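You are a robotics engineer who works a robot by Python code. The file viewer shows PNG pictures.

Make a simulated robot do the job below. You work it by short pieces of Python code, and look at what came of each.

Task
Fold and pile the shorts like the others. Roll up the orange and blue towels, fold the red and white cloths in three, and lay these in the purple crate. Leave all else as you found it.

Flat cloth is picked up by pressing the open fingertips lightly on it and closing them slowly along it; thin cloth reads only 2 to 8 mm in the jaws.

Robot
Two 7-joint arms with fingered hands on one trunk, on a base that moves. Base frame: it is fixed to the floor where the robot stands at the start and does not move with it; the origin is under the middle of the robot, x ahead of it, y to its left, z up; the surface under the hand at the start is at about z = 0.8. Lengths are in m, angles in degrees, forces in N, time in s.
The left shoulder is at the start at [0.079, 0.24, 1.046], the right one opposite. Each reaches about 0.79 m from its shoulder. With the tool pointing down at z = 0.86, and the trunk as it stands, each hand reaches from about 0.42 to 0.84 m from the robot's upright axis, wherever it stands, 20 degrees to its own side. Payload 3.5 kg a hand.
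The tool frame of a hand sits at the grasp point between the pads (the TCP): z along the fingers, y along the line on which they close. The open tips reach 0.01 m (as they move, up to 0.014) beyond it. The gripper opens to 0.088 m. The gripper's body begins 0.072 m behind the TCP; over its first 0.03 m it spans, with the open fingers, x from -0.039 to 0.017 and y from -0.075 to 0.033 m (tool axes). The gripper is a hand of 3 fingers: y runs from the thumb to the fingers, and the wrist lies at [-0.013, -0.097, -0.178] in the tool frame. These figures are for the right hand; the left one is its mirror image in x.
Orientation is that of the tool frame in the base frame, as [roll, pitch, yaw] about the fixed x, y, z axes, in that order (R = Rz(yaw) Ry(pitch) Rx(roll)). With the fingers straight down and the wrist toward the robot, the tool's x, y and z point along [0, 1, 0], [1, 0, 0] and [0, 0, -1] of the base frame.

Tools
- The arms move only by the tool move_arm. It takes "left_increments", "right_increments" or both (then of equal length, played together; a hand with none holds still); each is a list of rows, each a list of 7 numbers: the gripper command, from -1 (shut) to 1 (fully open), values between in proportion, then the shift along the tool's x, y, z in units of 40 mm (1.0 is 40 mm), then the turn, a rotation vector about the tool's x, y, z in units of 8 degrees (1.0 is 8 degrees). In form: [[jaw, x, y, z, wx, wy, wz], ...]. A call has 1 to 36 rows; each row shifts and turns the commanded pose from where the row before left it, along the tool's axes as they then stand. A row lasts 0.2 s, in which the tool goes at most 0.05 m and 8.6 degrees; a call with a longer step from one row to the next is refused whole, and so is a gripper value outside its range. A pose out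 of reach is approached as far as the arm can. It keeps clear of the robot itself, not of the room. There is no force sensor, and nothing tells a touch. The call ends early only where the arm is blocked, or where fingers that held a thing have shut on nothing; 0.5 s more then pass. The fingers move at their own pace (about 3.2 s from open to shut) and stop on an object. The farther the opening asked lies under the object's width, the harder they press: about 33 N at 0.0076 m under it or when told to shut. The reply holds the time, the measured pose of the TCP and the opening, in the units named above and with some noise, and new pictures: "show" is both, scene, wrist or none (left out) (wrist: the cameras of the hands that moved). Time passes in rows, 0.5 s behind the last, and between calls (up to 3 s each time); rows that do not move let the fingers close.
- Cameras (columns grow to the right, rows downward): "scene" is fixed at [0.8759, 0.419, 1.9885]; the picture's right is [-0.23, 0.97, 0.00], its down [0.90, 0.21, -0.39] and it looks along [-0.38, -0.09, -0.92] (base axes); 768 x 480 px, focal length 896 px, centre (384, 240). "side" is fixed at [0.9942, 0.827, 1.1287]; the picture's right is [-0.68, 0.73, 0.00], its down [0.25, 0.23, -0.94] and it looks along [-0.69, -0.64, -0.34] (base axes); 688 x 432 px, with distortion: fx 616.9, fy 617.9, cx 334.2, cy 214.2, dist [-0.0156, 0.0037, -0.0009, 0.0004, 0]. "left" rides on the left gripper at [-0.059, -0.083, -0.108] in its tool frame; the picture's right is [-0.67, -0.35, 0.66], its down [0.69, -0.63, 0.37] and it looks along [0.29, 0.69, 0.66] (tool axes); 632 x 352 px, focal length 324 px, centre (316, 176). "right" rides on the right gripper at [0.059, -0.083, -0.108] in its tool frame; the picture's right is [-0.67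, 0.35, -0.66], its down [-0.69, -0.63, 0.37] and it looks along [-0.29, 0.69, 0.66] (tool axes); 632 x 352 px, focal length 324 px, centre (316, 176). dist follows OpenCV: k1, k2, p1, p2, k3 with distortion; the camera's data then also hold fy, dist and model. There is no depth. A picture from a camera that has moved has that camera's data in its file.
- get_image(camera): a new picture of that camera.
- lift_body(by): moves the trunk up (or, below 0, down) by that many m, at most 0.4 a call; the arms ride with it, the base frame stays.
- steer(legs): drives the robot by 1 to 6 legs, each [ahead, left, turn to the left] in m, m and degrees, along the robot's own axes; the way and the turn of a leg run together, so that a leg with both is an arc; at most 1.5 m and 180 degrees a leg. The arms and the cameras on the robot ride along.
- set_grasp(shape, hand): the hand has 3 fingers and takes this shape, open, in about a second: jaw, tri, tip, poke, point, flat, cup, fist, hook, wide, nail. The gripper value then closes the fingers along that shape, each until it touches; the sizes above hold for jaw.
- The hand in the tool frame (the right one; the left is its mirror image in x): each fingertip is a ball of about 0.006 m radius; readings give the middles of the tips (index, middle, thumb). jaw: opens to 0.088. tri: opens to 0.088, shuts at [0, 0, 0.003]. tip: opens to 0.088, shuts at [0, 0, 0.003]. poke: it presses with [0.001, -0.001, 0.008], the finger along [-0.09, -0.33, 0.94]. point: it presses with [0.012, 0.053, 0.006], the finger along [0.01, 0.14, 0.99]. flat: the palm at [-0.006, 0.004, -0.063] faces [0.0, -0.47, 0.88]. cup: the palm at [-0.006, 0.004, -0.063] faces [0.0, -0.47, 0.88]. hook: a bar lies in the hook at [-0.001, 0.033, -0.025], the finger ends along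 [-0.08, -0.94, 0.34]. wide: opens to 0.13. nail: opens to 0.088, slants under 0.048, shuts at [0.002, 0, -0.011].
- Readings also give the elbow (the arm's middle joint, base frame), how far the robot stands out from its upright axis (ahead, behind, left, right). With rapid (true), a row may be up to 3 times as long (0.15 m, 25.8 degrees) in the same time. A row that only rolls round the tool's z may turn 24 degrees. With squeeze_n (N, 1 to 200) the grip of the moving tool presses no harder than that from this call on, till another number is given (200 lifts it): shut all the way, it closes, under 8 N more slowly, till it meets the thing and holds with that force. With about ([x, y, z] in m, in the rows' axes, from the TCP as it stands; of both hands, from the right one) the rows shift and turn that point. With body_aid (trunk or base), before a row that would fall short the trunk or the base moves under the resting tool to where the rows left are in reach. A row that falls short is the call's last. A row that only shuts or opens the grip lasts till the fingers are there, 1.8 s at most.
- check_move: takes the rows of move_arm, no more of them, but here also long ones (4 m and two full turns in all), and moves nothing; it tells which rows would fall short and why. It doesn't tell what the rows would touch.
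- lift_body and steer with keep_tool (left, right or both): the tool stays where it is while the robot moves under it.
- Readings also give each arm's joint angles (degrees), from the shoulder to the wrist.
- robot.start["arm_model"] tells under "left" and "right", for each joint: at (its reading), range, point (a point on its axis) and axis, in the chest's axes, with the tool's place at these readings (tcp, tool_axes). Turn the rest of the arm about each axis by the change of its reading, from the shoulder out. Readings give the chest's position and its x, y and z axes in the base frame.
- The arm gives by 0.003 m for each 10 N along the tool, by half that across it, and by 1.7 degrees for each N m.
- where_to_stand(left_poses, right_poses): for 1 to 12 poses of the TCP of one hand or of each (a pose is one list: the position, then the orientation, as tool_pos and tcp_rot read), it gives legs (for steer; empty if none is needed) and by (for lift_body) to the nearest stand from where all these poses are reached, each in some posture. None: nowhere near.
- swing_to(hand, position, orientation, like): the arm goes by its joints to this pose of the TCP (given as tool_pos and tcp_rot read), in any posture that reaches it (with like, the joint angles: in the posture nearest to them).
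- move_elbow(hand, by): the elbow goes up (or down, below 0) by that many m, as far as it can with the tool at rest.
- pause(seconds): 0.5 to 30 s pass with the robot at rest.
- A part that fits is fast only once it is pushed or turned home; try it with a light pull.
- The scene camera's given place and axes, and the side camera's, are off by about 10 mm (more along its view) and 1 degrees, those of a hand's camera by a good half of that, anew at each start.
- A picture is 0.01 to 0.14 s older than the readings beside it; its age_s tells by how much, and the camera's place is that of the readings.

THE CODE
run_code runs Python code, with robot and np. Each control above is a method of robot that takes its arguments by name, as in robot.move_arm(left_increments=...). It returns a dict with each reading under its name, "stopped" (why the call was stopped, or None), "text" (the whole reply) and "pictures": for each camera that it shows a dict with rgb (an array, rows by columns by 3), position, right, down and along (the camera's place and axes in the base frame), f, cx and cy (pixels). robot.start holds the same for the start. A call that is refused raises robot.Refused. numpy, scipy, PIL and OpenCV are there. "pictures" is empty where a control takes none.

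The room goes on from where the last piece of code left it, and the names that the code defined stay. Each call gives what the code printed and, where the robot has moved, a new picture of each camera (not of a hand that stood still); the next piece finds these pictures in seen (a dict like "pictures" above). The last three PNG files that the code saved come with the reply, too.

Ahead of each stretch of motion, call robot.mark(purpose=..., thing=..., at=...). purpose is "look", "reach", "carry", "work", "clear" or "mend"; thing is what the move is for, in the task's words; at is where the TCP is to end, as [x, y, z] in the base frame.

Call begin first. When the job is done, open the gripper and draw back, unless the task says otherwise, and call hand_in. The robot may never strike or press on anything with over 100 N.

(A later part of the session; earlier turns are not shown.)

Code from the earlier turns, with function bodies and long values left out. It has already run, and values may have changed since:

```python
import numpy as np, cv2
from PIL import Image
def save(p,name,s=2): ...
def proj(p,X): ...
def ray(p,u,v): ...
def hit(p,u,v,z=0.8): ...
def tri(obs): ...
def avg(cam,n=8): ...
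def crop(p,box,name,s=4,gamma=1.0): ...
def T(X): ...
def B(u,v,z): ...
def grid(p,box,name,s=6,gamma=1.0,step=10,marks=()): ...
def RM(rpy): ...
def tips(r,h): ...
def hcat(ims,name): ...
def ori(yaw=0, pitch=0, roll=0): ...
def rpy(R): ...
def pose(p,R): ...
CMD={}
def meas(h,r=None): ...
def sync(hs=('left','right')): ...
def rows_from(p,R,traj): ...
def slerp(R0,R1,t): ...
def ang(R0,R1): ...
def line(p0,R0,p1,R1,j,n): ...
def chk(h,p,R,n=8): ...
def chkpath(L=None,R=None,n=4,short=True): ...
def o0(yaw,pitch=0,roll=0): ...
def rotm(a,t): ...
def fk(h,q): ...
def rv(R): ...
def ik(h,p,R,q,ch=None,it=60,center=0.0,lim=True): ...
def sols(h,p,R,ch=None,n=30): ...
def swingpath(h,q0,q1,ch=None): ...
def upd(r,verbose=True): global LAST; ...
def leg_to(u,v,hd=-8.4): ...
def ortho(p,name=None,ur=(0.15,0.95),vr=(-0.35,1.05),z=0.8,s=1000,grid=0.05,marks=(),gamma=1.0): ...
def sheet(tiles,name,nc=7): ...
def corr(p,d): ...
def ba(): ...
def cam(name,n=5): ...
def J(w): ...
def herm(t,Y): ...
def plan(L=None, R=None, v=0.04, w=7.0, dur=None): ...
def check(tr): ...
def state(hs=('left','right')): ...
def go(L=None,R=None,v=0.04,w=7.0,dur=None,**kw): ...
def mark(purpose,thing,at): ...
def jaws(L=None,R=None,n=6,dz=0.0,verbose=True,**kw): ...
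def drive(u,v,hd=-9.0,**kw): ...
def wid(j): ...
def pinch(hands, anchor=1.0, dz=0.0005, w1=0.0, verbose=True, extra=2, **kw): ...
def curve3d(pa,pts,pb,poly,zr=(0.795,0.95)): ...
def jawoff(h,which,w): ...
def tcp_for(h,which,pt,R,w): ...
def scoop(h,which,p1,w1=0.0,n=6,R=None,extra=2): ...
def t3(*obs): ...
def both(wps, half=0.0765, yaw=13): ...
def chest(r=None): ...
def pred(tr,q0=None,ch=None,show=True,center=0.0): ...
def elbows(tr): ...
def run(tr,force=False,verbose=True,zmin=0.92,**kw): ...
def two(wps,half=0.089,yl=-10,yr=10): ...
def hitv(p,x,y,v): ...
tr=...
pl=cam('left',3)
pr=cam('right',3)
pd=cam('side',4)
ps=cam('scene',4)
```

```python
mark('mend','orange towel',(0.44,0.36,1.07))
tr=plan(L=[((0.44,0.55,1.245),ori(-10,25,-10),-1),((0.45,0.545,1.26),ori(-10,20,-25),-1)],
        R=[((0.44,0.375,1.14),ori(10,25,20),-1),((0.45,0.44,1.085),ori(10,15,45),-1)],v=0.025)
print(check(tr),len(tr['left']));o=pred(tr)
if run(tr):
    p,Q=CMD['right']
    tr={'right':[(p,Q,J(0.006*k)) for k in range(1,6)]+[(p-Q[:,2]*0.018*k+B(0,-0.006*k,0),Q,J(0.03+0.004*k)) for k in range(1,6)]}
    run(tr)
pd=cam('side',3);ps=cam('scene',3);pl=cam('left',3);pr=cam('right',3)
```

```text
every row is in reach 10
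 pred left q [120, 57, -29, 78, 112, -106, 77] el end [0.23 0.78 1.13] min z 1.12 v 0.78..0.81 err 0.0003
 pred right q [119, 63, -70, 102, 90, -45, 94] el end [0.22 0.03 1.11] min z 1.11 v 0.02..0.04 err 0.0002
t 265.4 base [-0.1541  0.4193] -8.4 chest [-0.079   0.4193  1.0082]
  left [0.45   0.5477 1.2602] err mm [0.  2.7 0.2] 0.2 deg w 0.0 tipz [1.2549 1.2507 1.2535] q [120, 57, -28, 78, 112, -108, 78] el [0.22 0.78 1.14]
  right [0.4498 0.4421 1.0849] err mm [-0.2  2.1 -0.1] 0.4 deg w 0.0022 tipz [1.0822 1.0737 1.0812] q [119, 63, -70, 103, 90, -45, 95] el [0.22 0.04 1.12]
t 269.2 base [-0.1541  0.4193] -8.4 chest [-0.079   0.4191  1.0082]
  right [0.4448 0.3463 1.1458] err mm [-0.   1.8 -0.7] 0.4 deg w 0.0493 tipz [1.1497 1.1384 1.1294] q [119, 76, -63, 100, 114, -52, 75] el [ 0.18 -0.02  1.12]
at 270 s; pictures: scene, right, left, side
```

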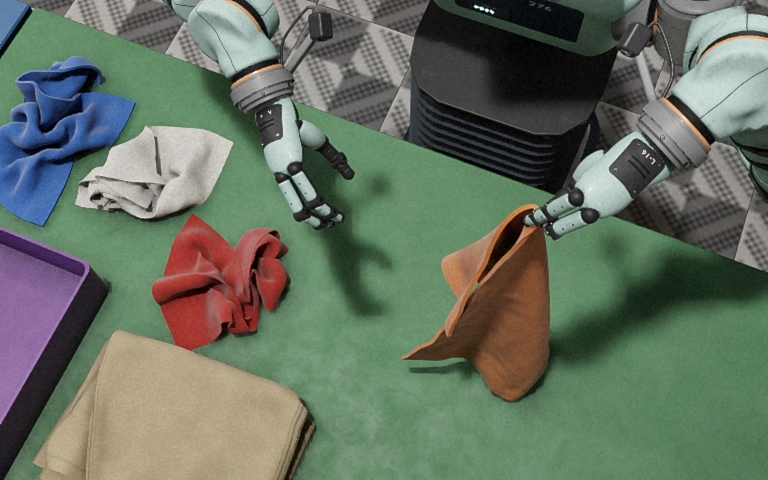

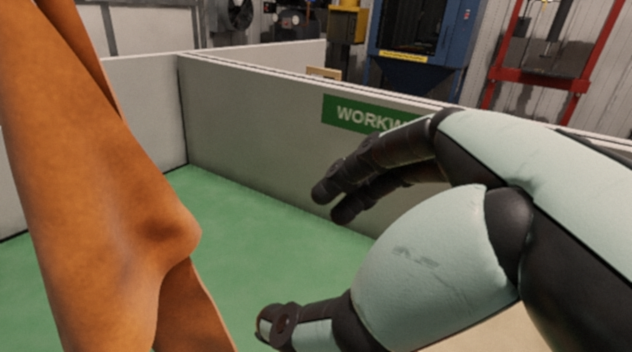

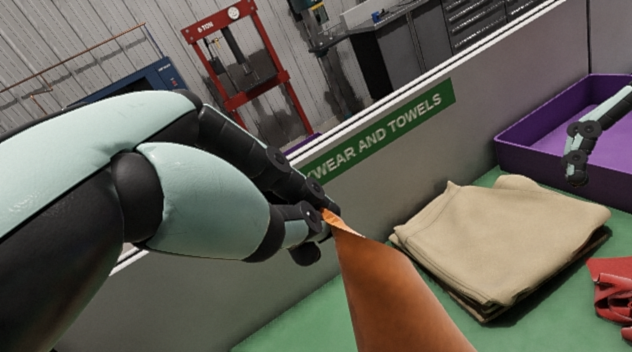

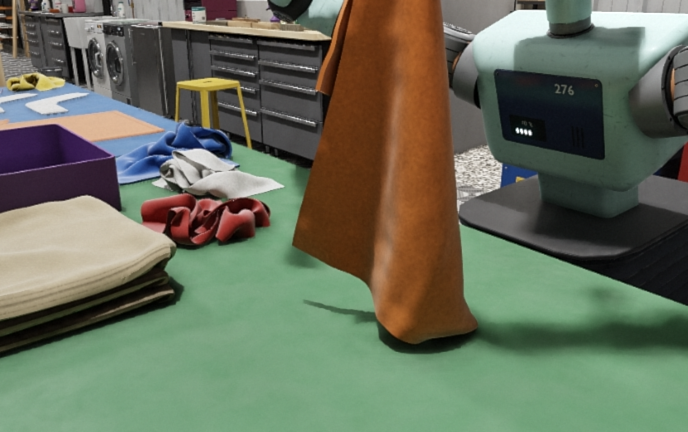

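```python
pd=cam('side',4);ps=cam('scene',4);pr=cam('right',3)
grid(ps,(380,180,600,420),'o1.png',5,1.3,10)
grid(pd,(260,0,520,360),'s.png',3.4,1.4,20)
grid(pr,(0,0,300,352),'r.png',3.2,1.3,20)
```

```text
at 273 s; pictures: o1.png, s.png, r.png
```

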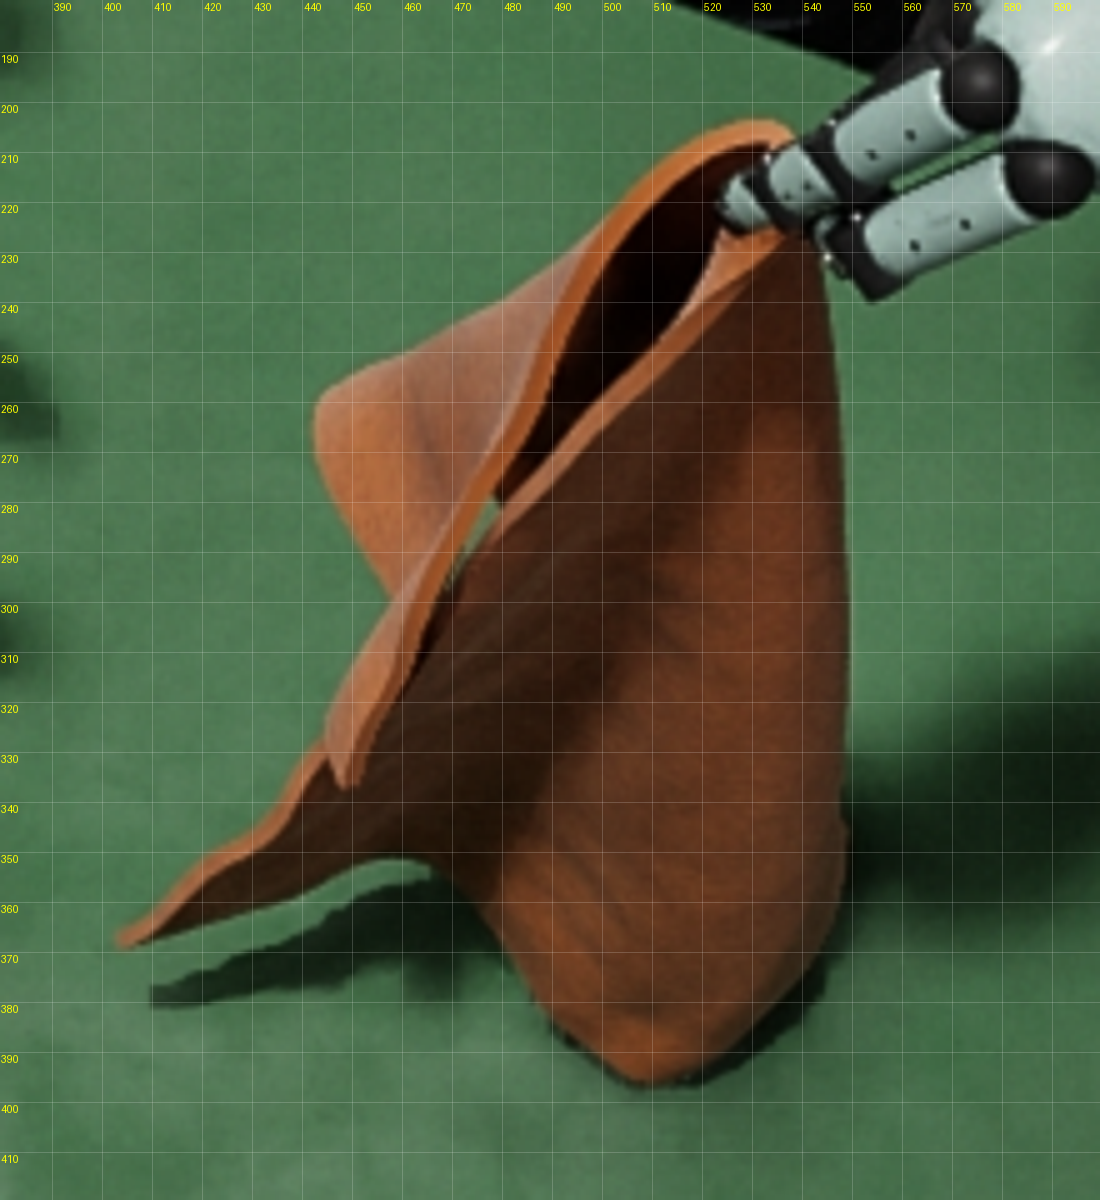

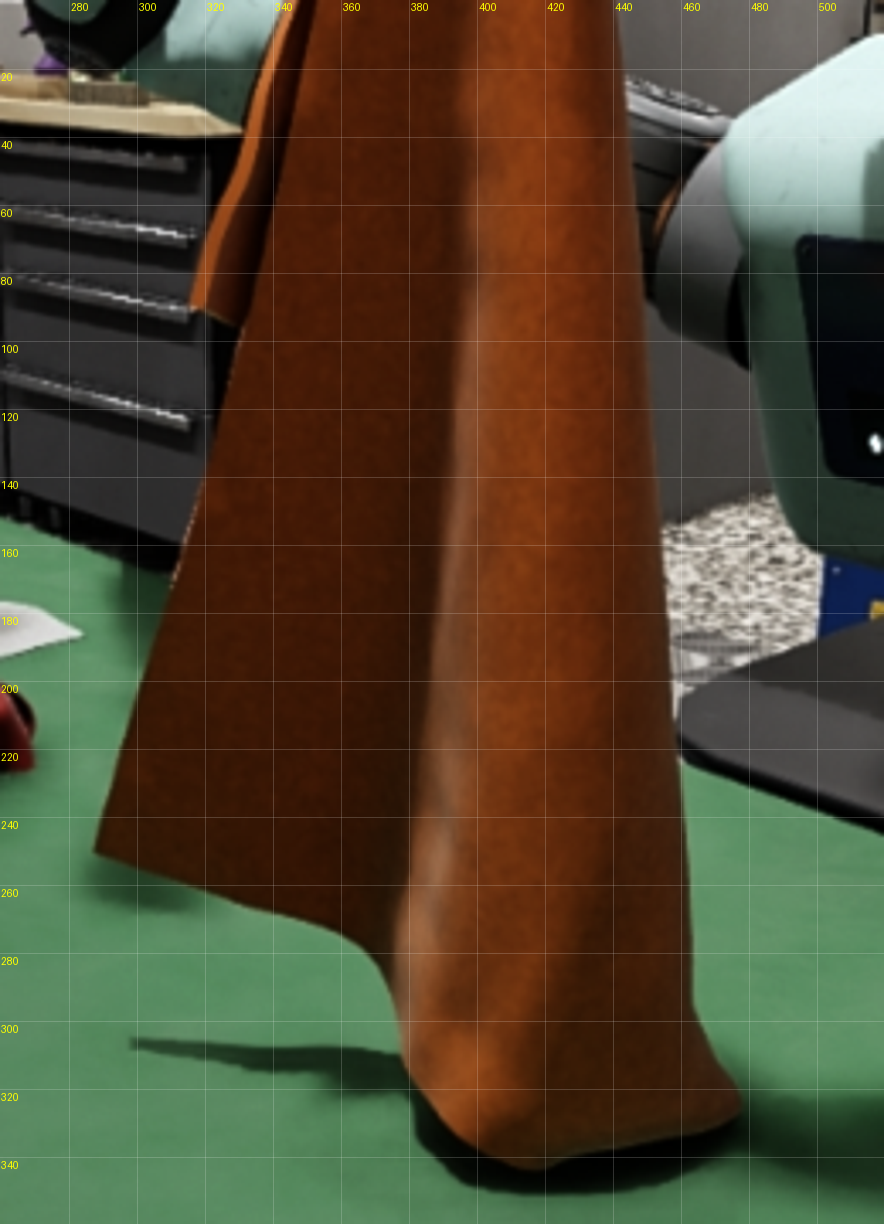

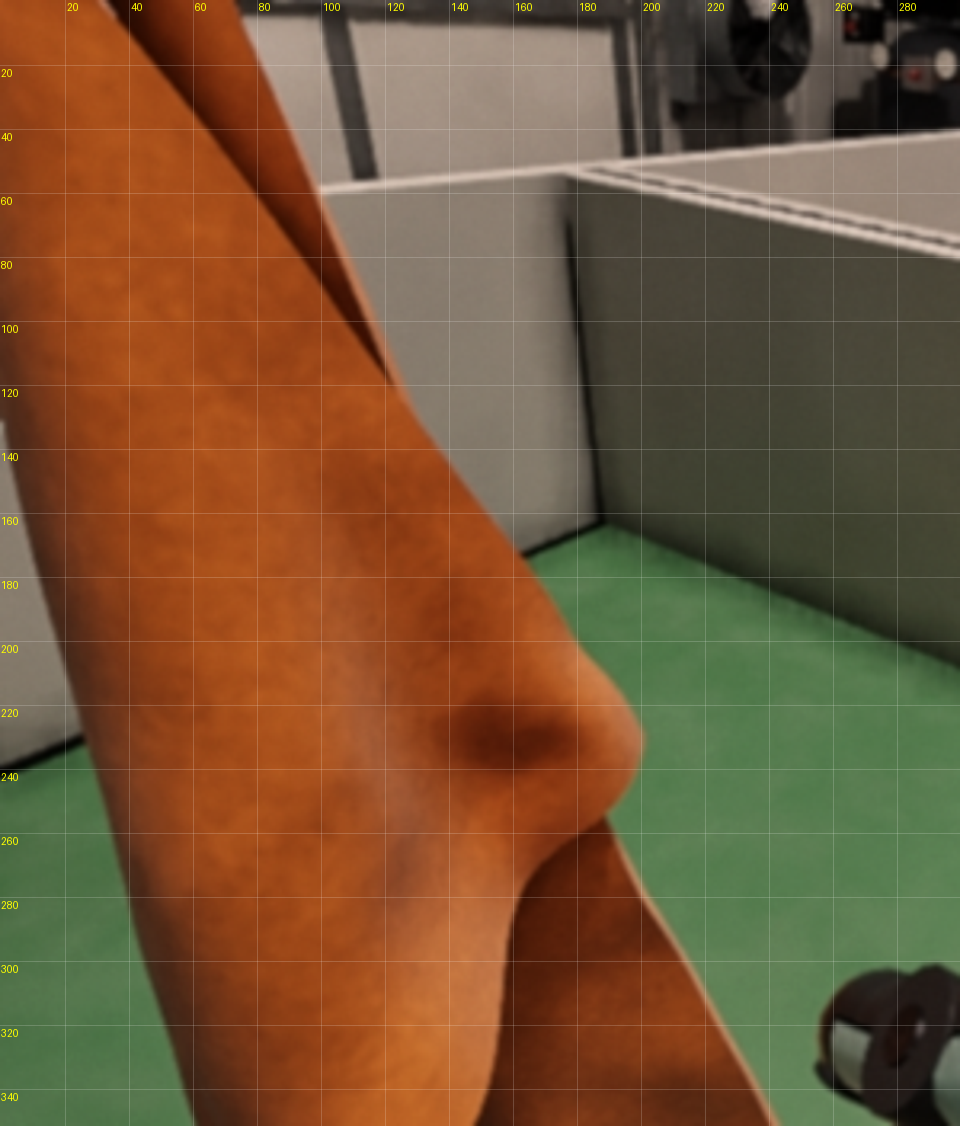

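```python
Ps=t3((ps,448,336),(pd,317,90))
Pl=t3((ps,403,368),(pd,287.5,250))
Lp=T(meas('left')[0]);print('edge short',np.linalg.norm(Ps-Lp),'long',np.linalg.norm(Pl-Lp))
t3((ps,448,336),(pd,317,90),(pr,201,233))
top=[(448,336),(455,322),(462,305),(470,290),(480,271),(490,245),(500,225)]
curve3d(pd,[(319,75),(323,62),(329,48),(334,30),(340,10)],ps,top,zr=(0.95,1.25))
print('side edge')
curve3d(pr,[(198,243),(189,255),(175,265),(164,277),(158,300),(154,330)],ps,[(448,336),(445,325),(450,312),(458,300),(450,285),(443,270),(443,260),(460,251),(480,240)],zr=(0.85,1.2))
curve3d(pd,[(323,93),(329,96)],pr,[(201,233),(198,243),(189,255),(175,265),(164,277),(158,300)],zr=(0.85,1.2))
print('long edge')
curve3d(pd,[(295,225),(305,190),(318,145),(330,100),(345,35)],ps,[(403,368),(420,354),(435,341),(445,328),(470,296),(480,283),(500,260),(520,240)],zr=(0.83,1.25))
```

```text
[0.515  0.5003 1.0421] [[0.0, -0.0], [-0.1, 0.0]]
[0.5234 0.4539 0.8667] [[-0.2, 0.2], [0.3, -0.1]]
edge short 0.23213123443431735 long 0.41081717344823837
[0.5149 0.4993 1.0412] [[-0.8, -0.2], [-0.6, 0.8], [-1.5, -0.8]]
(319, 75) [0.5139 0.5024 1.056 ] 1.0
(323, 62) [0.5096 0.5032 1.0675] 0.6
(329, 48) [0.5017 0.5024 1.0795] 1.2
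(334, 30) [0.4985 0.506  1.0955] 1.5
(340, 10) [0.4863 0.4999 1.1125] 6.6
side edge
(198, 243) [0.5118 0.4994 1.0305] 0.5
(189, 255) [0.4954 0.4924 1.0315] 0.1
(175, 265) [0.4811 0.4932 1.0305] 0.2
(164, 277) [0.4702 0.4944 1.025 ] 0.2
(158, 300) [0.4611 0.4941 1.0065] 0.2
(154, 330) [0.4518 0.493  0.9795] 0.1
(323, 93) [0.4998 0.4898 1.0365] 0.8
(329, 96) [0.4931 0.4906 1.033 ] 0.3
long edge
(295, 225) [0.519  0.4627 0.897 ] 0.3
(305, 190) [0.5134 0.4747 0.9375] 0.4
(318, 145) [0.5049 0.4869 0.9855] 0.2
(330, 100) [0.4957 0.4954 1.03  ] 0.4
(345, 35) [0.4858 0.5065 1.0905] 0.7
at 273 s; pictures: none, as the robot has not moved
```

```python
mark('mend','orange towel',(0.45,0.375,1.14))
tr=plan(L=[((0.45,0.548,1.305),ori(-25,20,-25),-1),((0.45,0.55,1.325),ori(-85,20,-25),-1)],
        R=[((0.455,0.355,1.15),ori(15,10,52),J(0.04)),((0.465,0.375,1.14),ori(28,0,65),J(0.035))],v=0.02,w=5)
print(check(tr),len(tr['left']));o=pred(tr)
run(tr)
pd=cam('side',3);ps=cam('scene',3);pr=cam('right',3)
grid(ps,(380,140,620,400),'o1.png',4.5,1.3,10)
grid(pd,(280,0,540,360),'s.png',3.2,1.4,20)
```

```text
left hand would fall short: row 9, 10, 11, 12, 13, 14, 15 (row 9: the arm is stretched; short by 0.002 m and 5.0 degrees; no clear posture reaches the last pose from here; it does with the base 0.2 m ahead and 0.0 to the left; with body_aid the robot looks for a place from which the rows are in reach) 19
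 pred left q [136, 35, 68, 17, 74, -152, 25] el end [0.23 0.7  1.18] min z 1.14 v 0.68..0.78 err 0.1412
 pred right q [109, 58, -53, 71, 154, -69, 53] el end [0.24 0.04 1.08] min z 1.08 v -0.01..0.04 err 0.0002
NOT RUN: left hand would fall short: row 9, 10, 11, 12, 13, 14, 15 (row 9: the arm is stretched; short by 0.002 m and 5.0 degrees; no clear posture reaches the last pose from here; it does with the base 0.2 m ahead and 0.0 to the left; with body_aid the robot looks for a place from which the rows are in reach)
at 273 s; pictures: scene, side, o1.png, s.png
```

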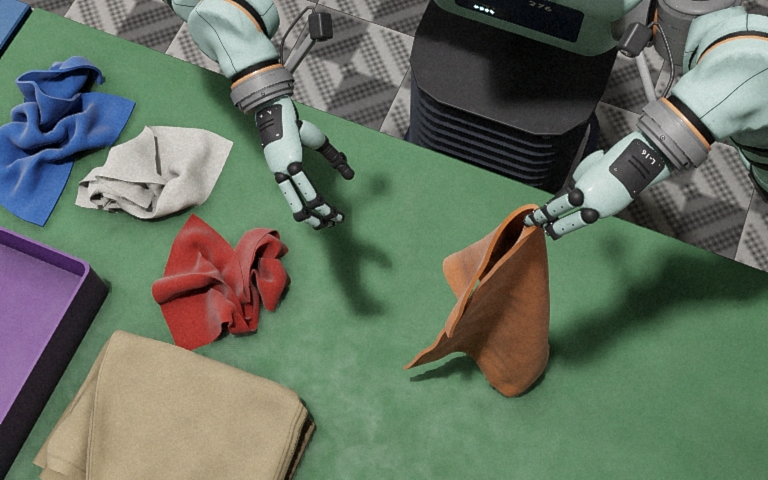

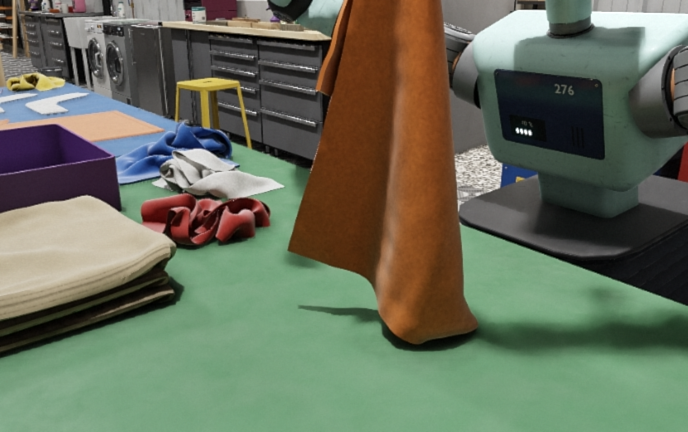

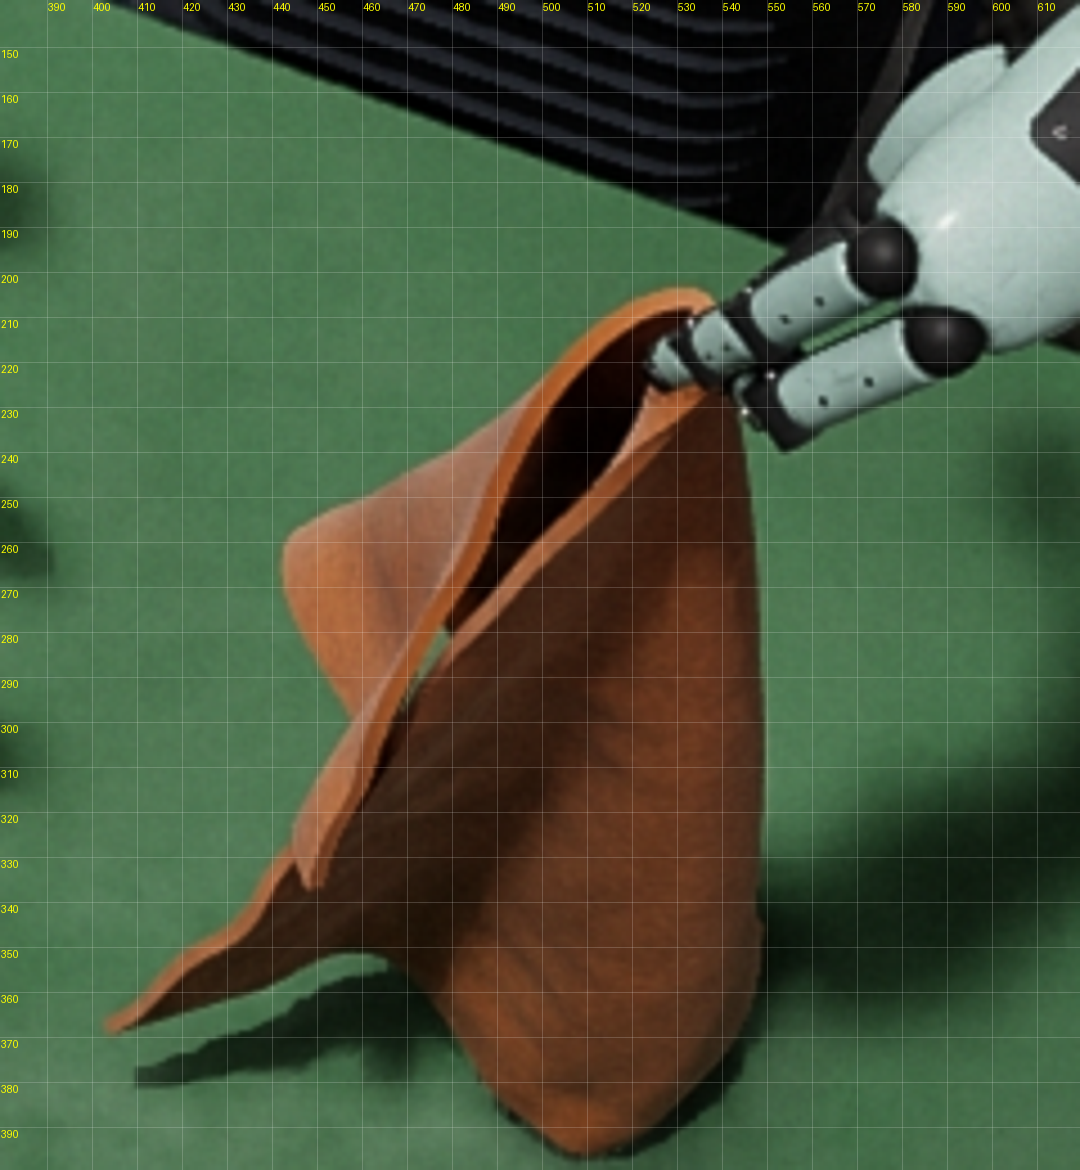

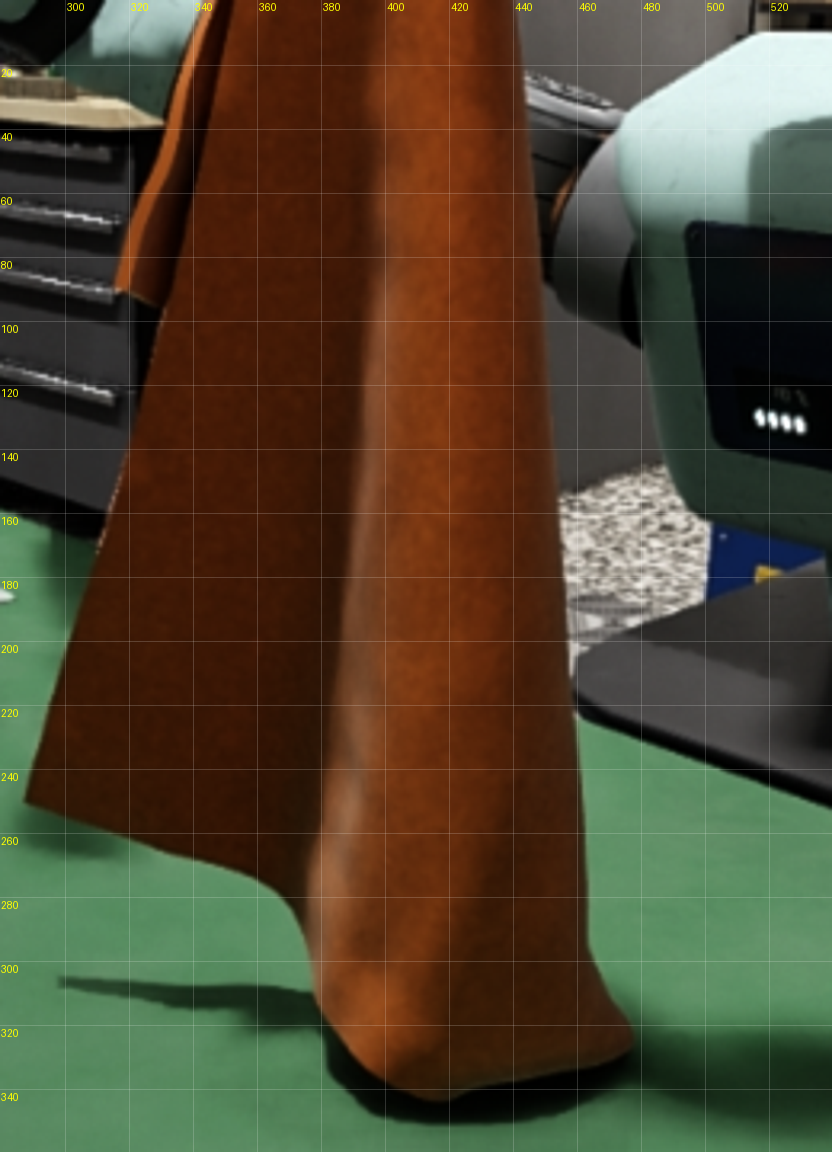

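```python
tr=plan(L=[((0.41,0.548,1.305),ori(-28,25,-18),-1),((0.36,0.55,1.32),ori(-80,30,-5),-1)],
        R=[((0.42,0.355,1.15),ori(15,10,52),J(0.04)),((0.385,0.37,1.14),ori(28,0,62),J(0.035))],v=0.02,w=5)
print(check(tr),len(tr['left']));o=pred(tr)
if run(tr):
    pd=cam('side',3);ps=cam('scene',3);pr=cam('right',3)
    grid(ps,(380,60,620,340),'o1.png',4.2,1.3,10)
    grid(pd,(340,0,600,360),'s.png',3.2,1.4,20)
```

```text
every row is in reach 17
 pred left q [128, 48, -12, 50, 156, -130, 31] el end [0.23 0.74 1.17] min z 1.13 v 0.74..0.78 err 0.0002
 pred right q [109, 71, -54, 95, 150, -60, 60] el end [ 0.2  -0.01  1.09] min z 1.09 v -0.02..-0.01 err 0.0002
t 277.0 base [-0.1541  0.4193] -8.4 chest [-0.079   0.4189  1.0085]
  left [0.3597 0.552  1.3203] err mm [-0.3  2.   0.3] 0.3 deg w 0.0 tipz [1.3133 1.3124 1.3148] q [128, 49, -13, 50, 156, -130, 31] el [0.23 0.74 1.17]
  right [0.3854 0.3726 1.1395] err mm [ 0.4  2.6 -0.5] 0.3 deg w 0.0352 tipz [1.1359 1.1242 1.1321] q [109, 71, -54, 95, 150, -60, 60] el [ 0.2  -0.01  1.09]
at 278 s; pictures: scene, right, left, side, o1.png, s.png
```

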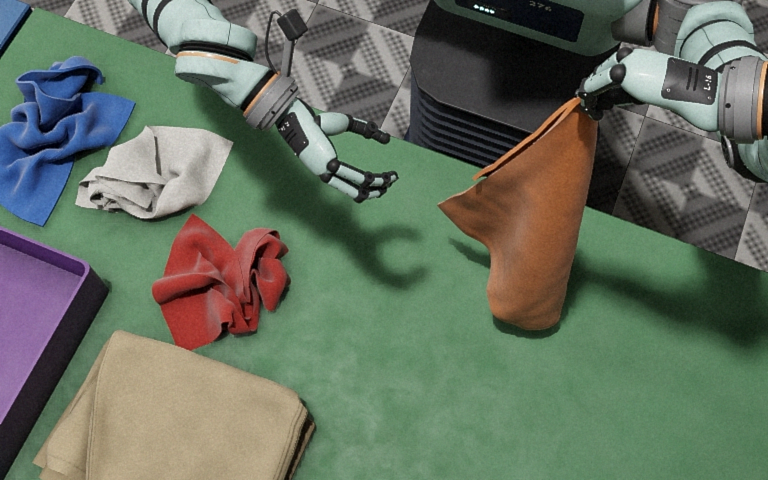

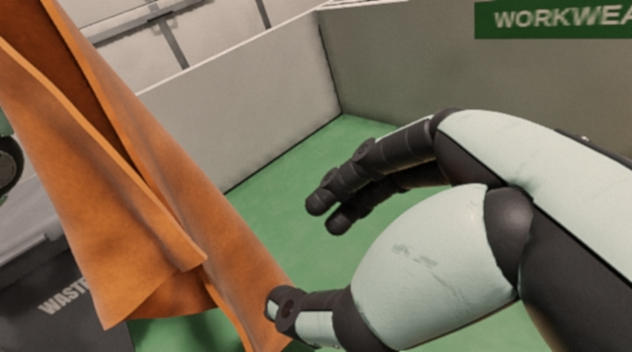

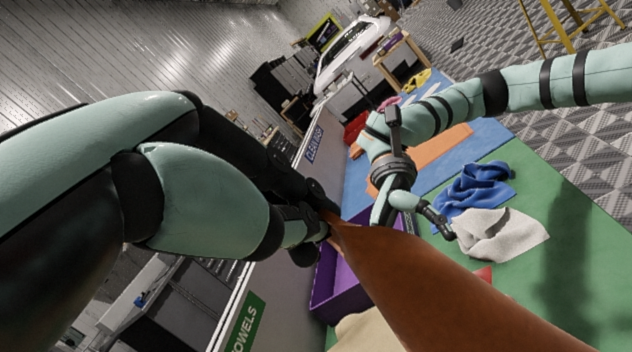

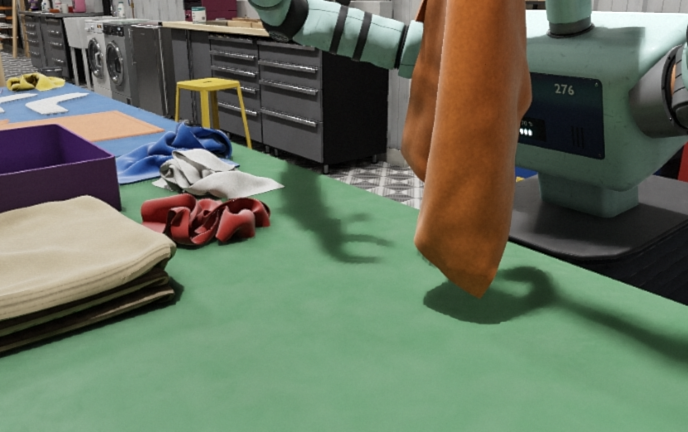

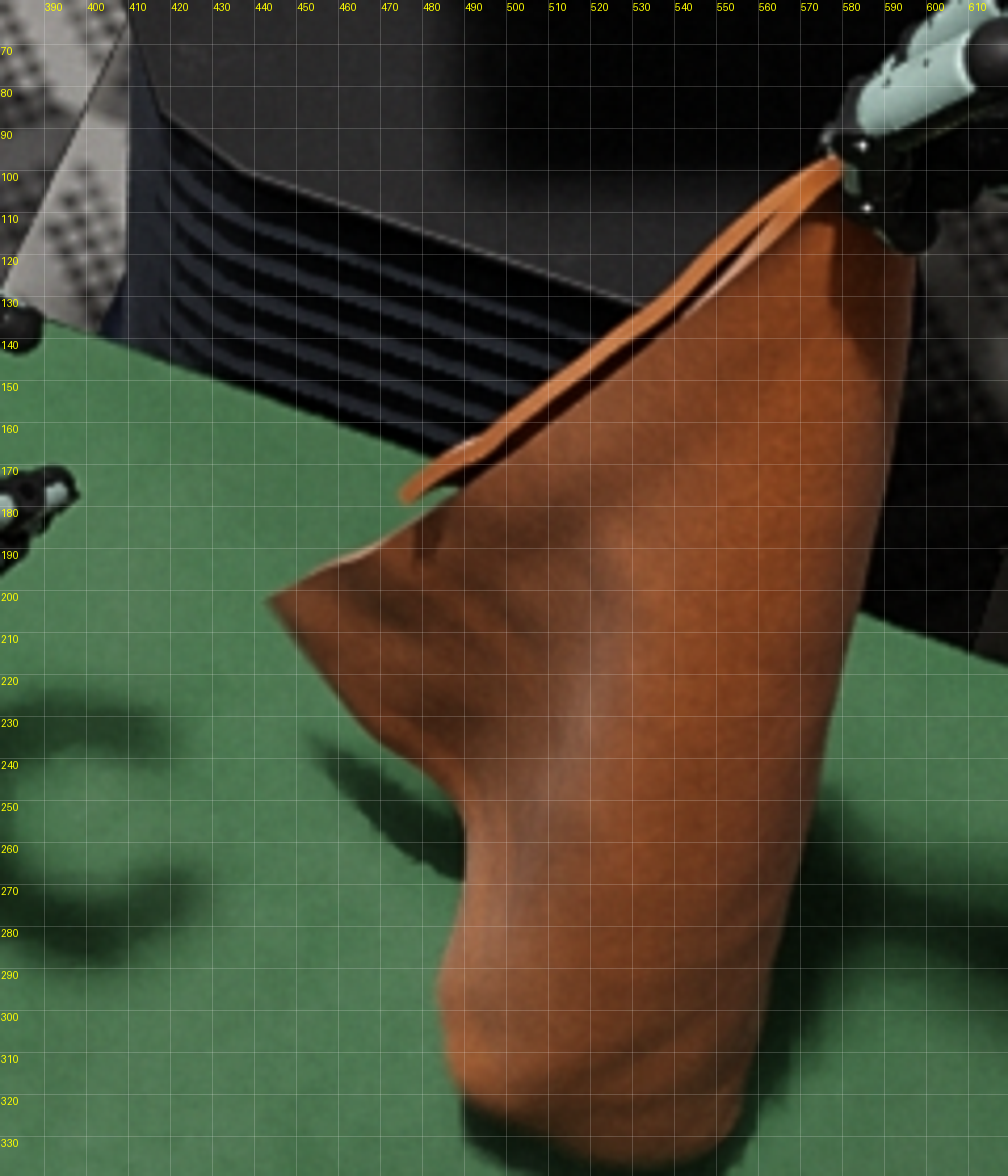

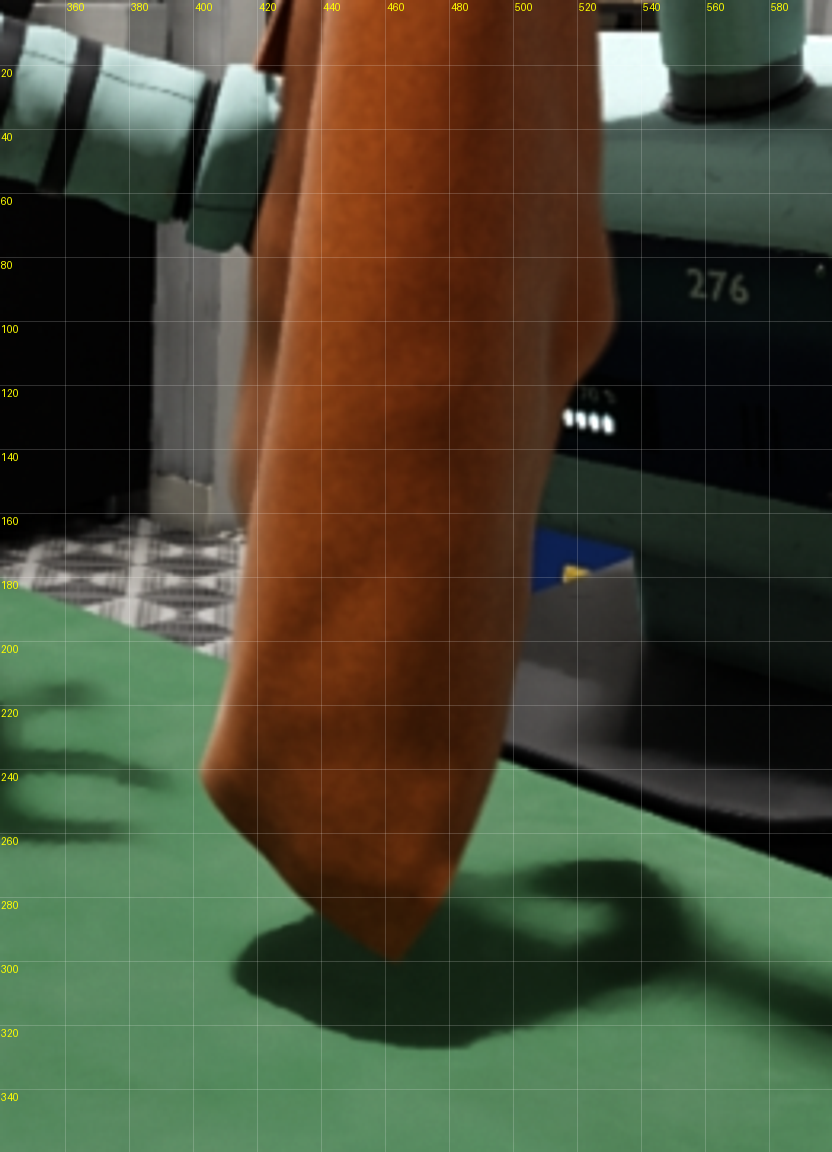

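```python
pd=cam('side',3);ps=cam('scene',3);pr=cam('right',4)
grid(ps,(420,100,560,240),'o1.png',7,1.3,10)
grid(pd,(380,0,480,80),'s.png',7,1.4,10)
grid(pr,(60,110,360,352),'r.png',4,1.3,20)
```

```text
at 281 s; pictures: o1.png, s.png, r.png
```

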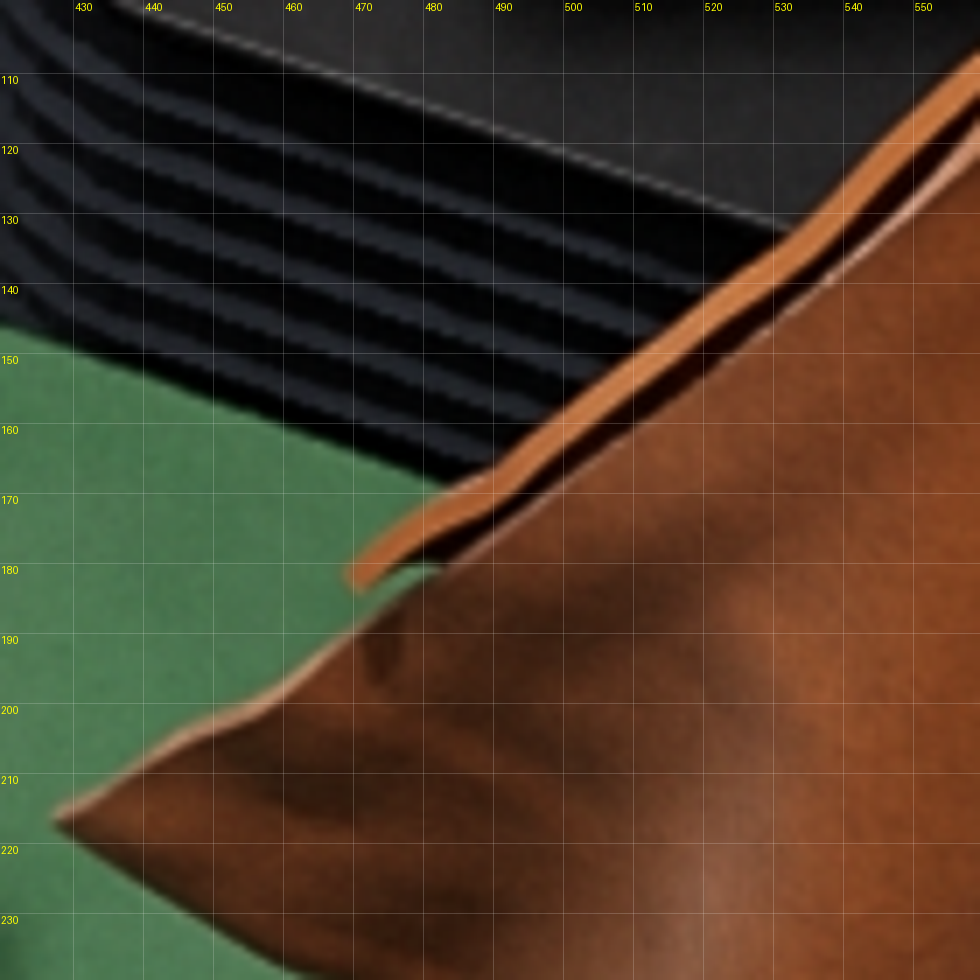

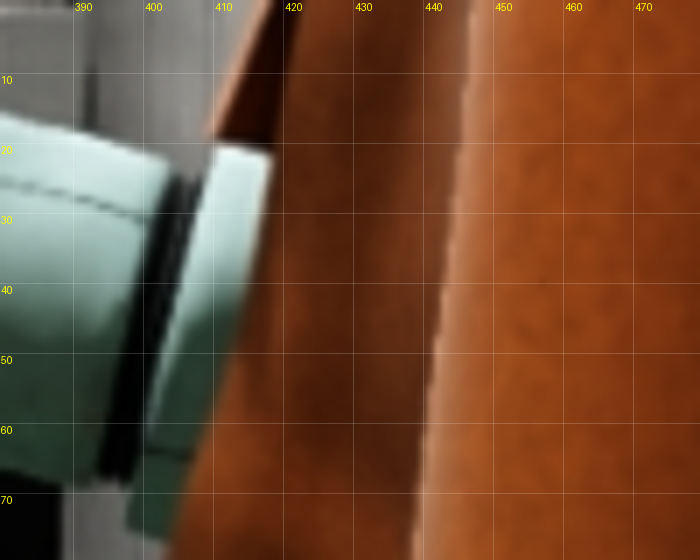

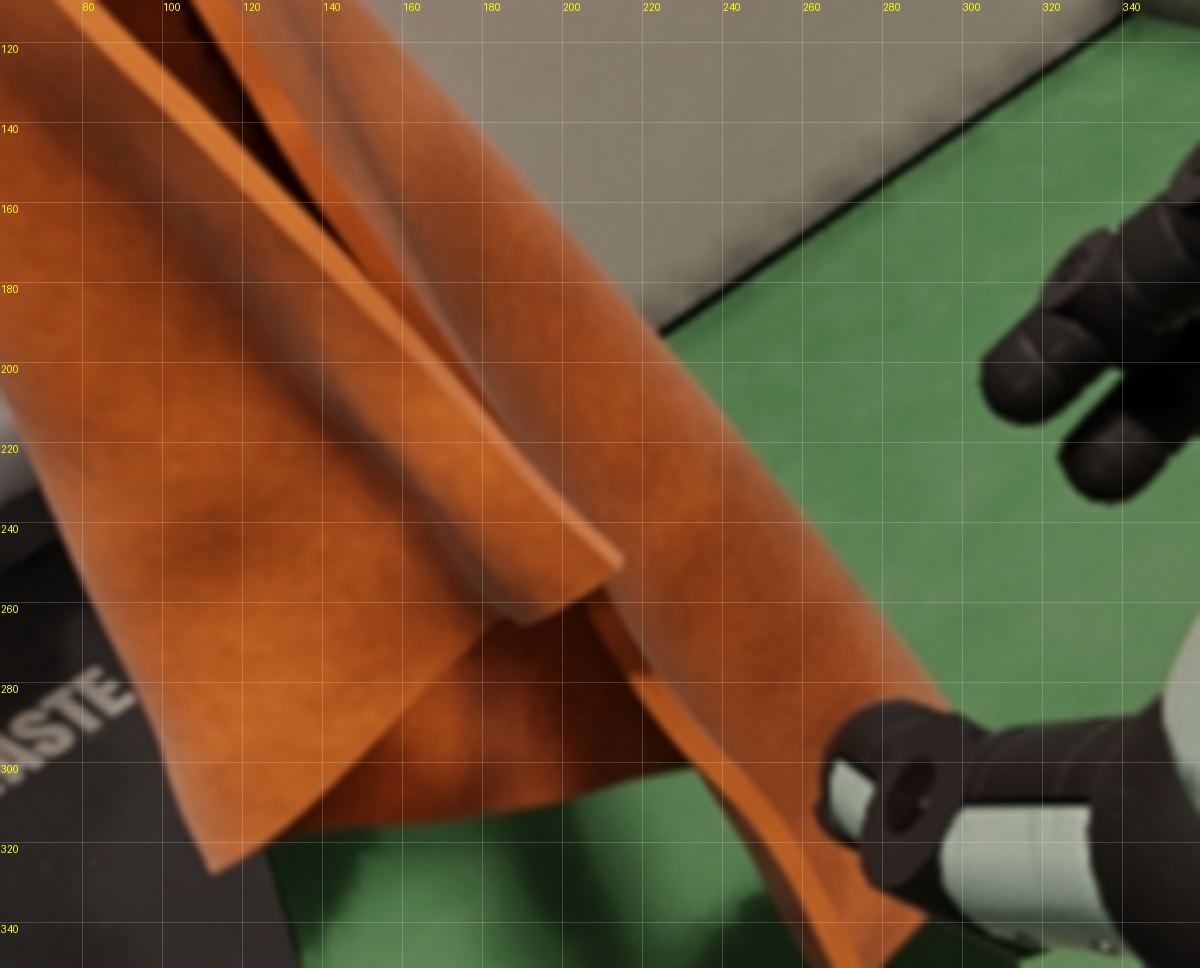

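```python
def orange(p,box):
    im=p['rgb'][box[1]:box[3],box[0]:box[2]].astype(float);m=(im[...,0]>im[...,1]*1.35)&(im[...,0]>50)
    ys,xs=np.nonzero(m);i=xs.argmin();return (xs[i]+box[0],ys[i]+box[1])
for k in range(4):
    r=robot.pause(seconds=1.3);p=cam('scene',1);print(r['clock'],orange(p,(405,150,560,260)))
pd=cam('side',2);ps=cam('scene',2);pr=cam('right',2)
grid(ps,(420,100,560,240),'o1.png',7,1.3,10)
grid(pd,(380,0,480,80),'s.png',7,1.4,10)
grid(pr,(60,110,360,352),'r.png',4,1.3,20)
```

```text
283.7 (np.int64(434), np.int64(215))
285.0 (np.int64(433), np.int64(215))
286.3 (np.int64(436), np.int64(208))
287.6 (np.int64(433), np.int64(215))
at 288 s; pictures: scene, side, o1.png, s.png, r.png
```

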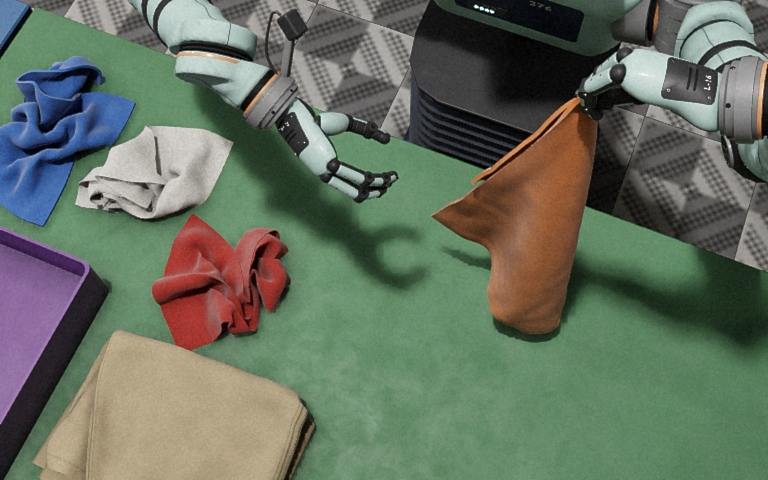

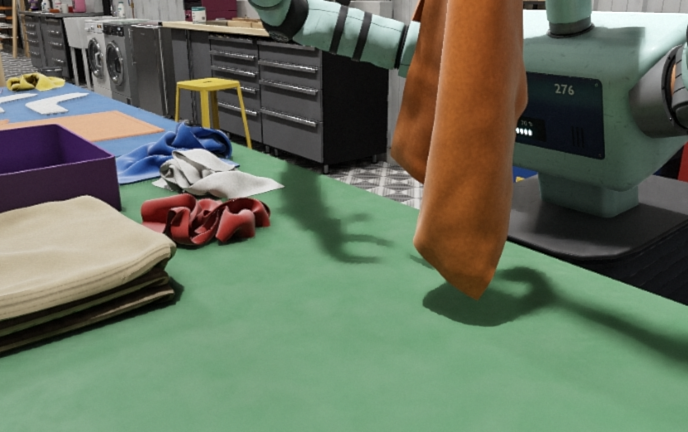

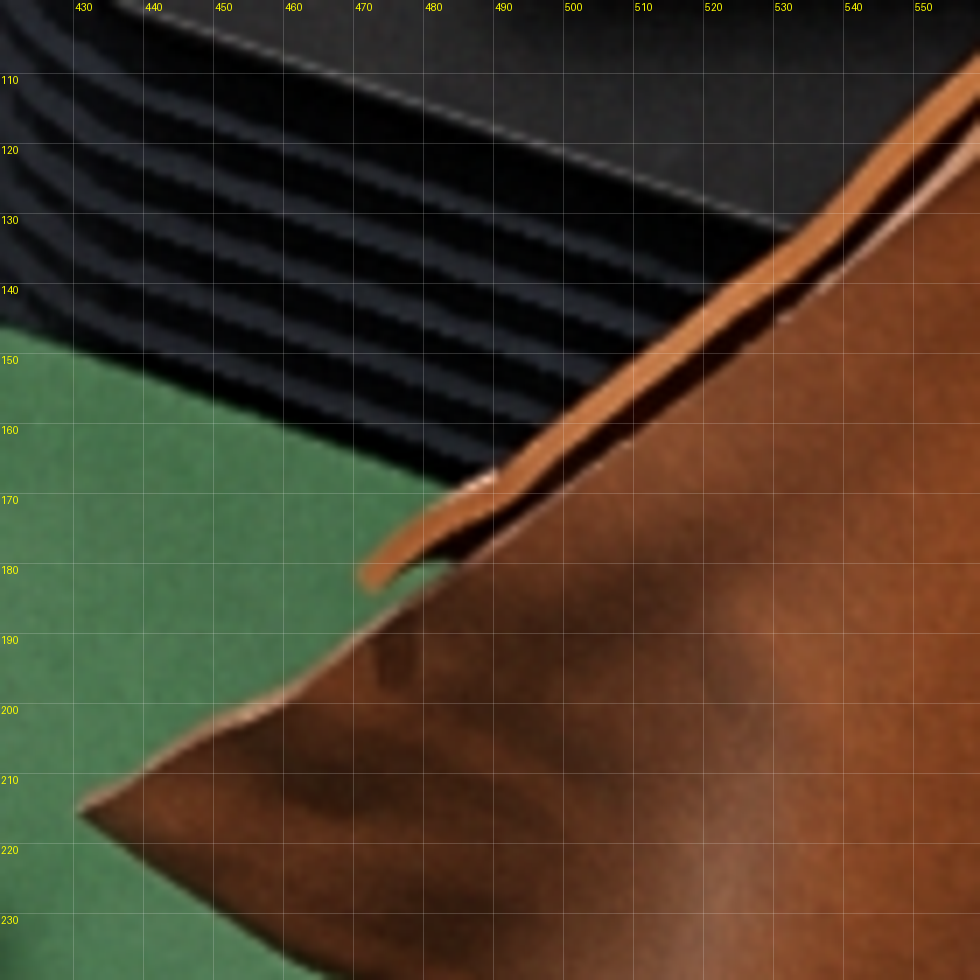

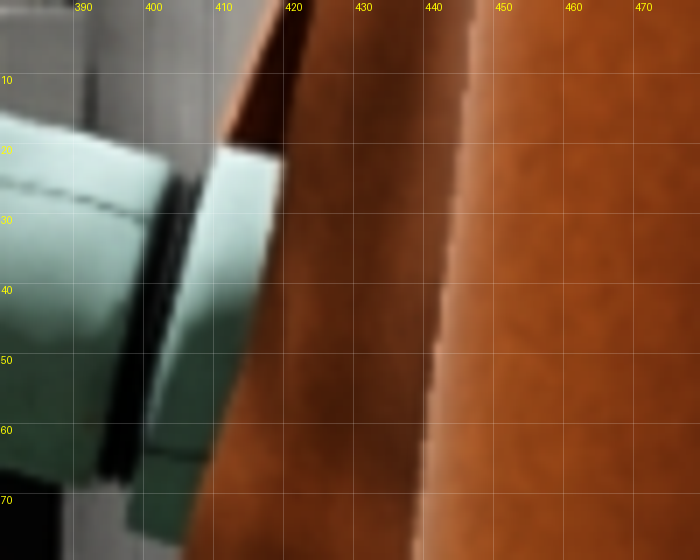

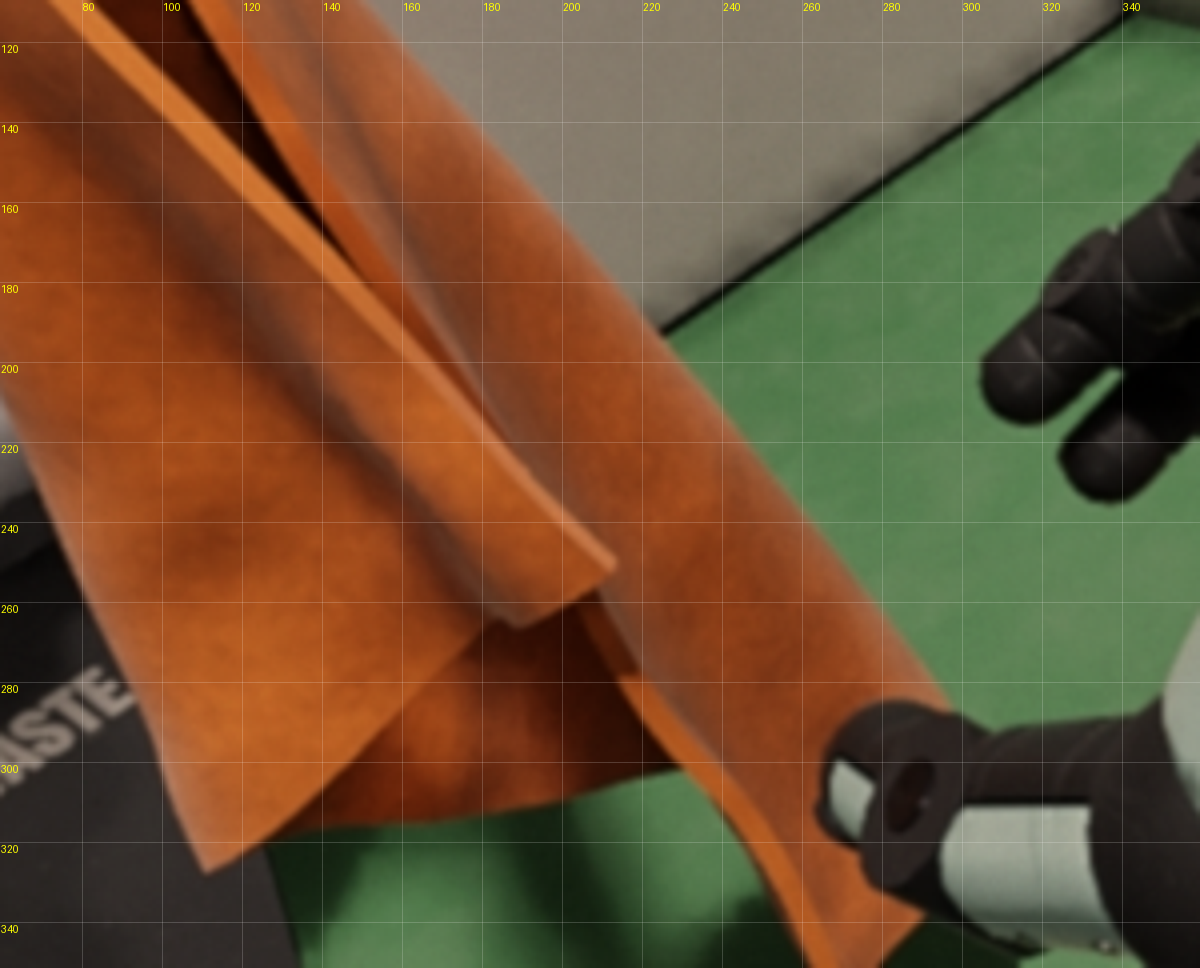

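```python
C=t3((ps,472,182),(pr,212.5,250.5),(pd,411,20))
top=[(472,182),(480,174.5),(491,169),(500,161),(520,145),(535,134),(550,117)]
print('top');E=curve3d(pr,[(195,235),(180,216),(160,193),(130,163),(100,133)],ps,top,zr=(1.0,1.3))
print('side');S=curve3d(pd,[(415,21),(419,22)],pr,[(212,252),(206,258),(190,266),(182,264),(160,285)],zr=(1.0,1.3))
lg=[(431,215),(447,204),(460,198),(475,187),(490,177),(520,152),(540,137)]
print('long');G=curve3d(pr,[(245,315),(218,282),(207,257),(185,218),(160,183),(130,142)],ps,lg,zr=(0.9,1.3))
print('long2');G2=curve3d(pd,[(408,70),(414,50),(419,25),(424,3)],ps,lg,zr=(0.9,1.3))
```

```text
[0.3582 0.4662 1.0987] [[-0.6, 1.0], [-1.4, 0.8], [0.2, -0.4]]
top
(195, 235) [0.3564 0.4708 1.1135] 0.2
(180, 216) [0.3561 0.4764 1.128 ] 0.3
(160, 193) [0.3551 0.4849 1.1445] 0.2
(130, 163) [0.352  0.4934 1.167 ] 0.4
(100, 133) [0.3491 0.5028 1.1875] 0.6
side
(415, 21) [0.3513 0.4654 1.097 ] 1.2
(419, 22) [0.3493 0.4696 1.096 ] 0.8
long
(245, 315) [0.3509 0.4564 1.041 ] 0.3
(218, 282) [0.3501 0.4683 1.072 ] 0.1
(207, 257) [0.3543 0.4734 1.0915] 0.1
(185, 218) [0.358  0.4828 1.121 ] 0.3
(160, 183) [0.3587 0.4908 1.1475] 0.3
(130, 142) [0.359  0.4994 1.176 ] 0.7
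long2
(408, 70) [0.3529 0.4584 1.0435] 1.4
(414, 50) [0.3517 0.4658 1.066 ] 0.4
(419, 25) [0.3515 0.4719 1.093 ] 2.7
(424, 3) [0.354  0.4805 1.116 ] 1.9
at 288 s; pictures: none, as the robot has not moved
```

```python
pd=cam('side',3);ps=cam('scene',3)
grid(ps,(410,170,530,290),'o1.png',7,1.3,10)
grid(pd,(370,80,470,200),'s.png',7,1.4,10)
```

```text
at 288 s; pictures: o1.png, s.png
```

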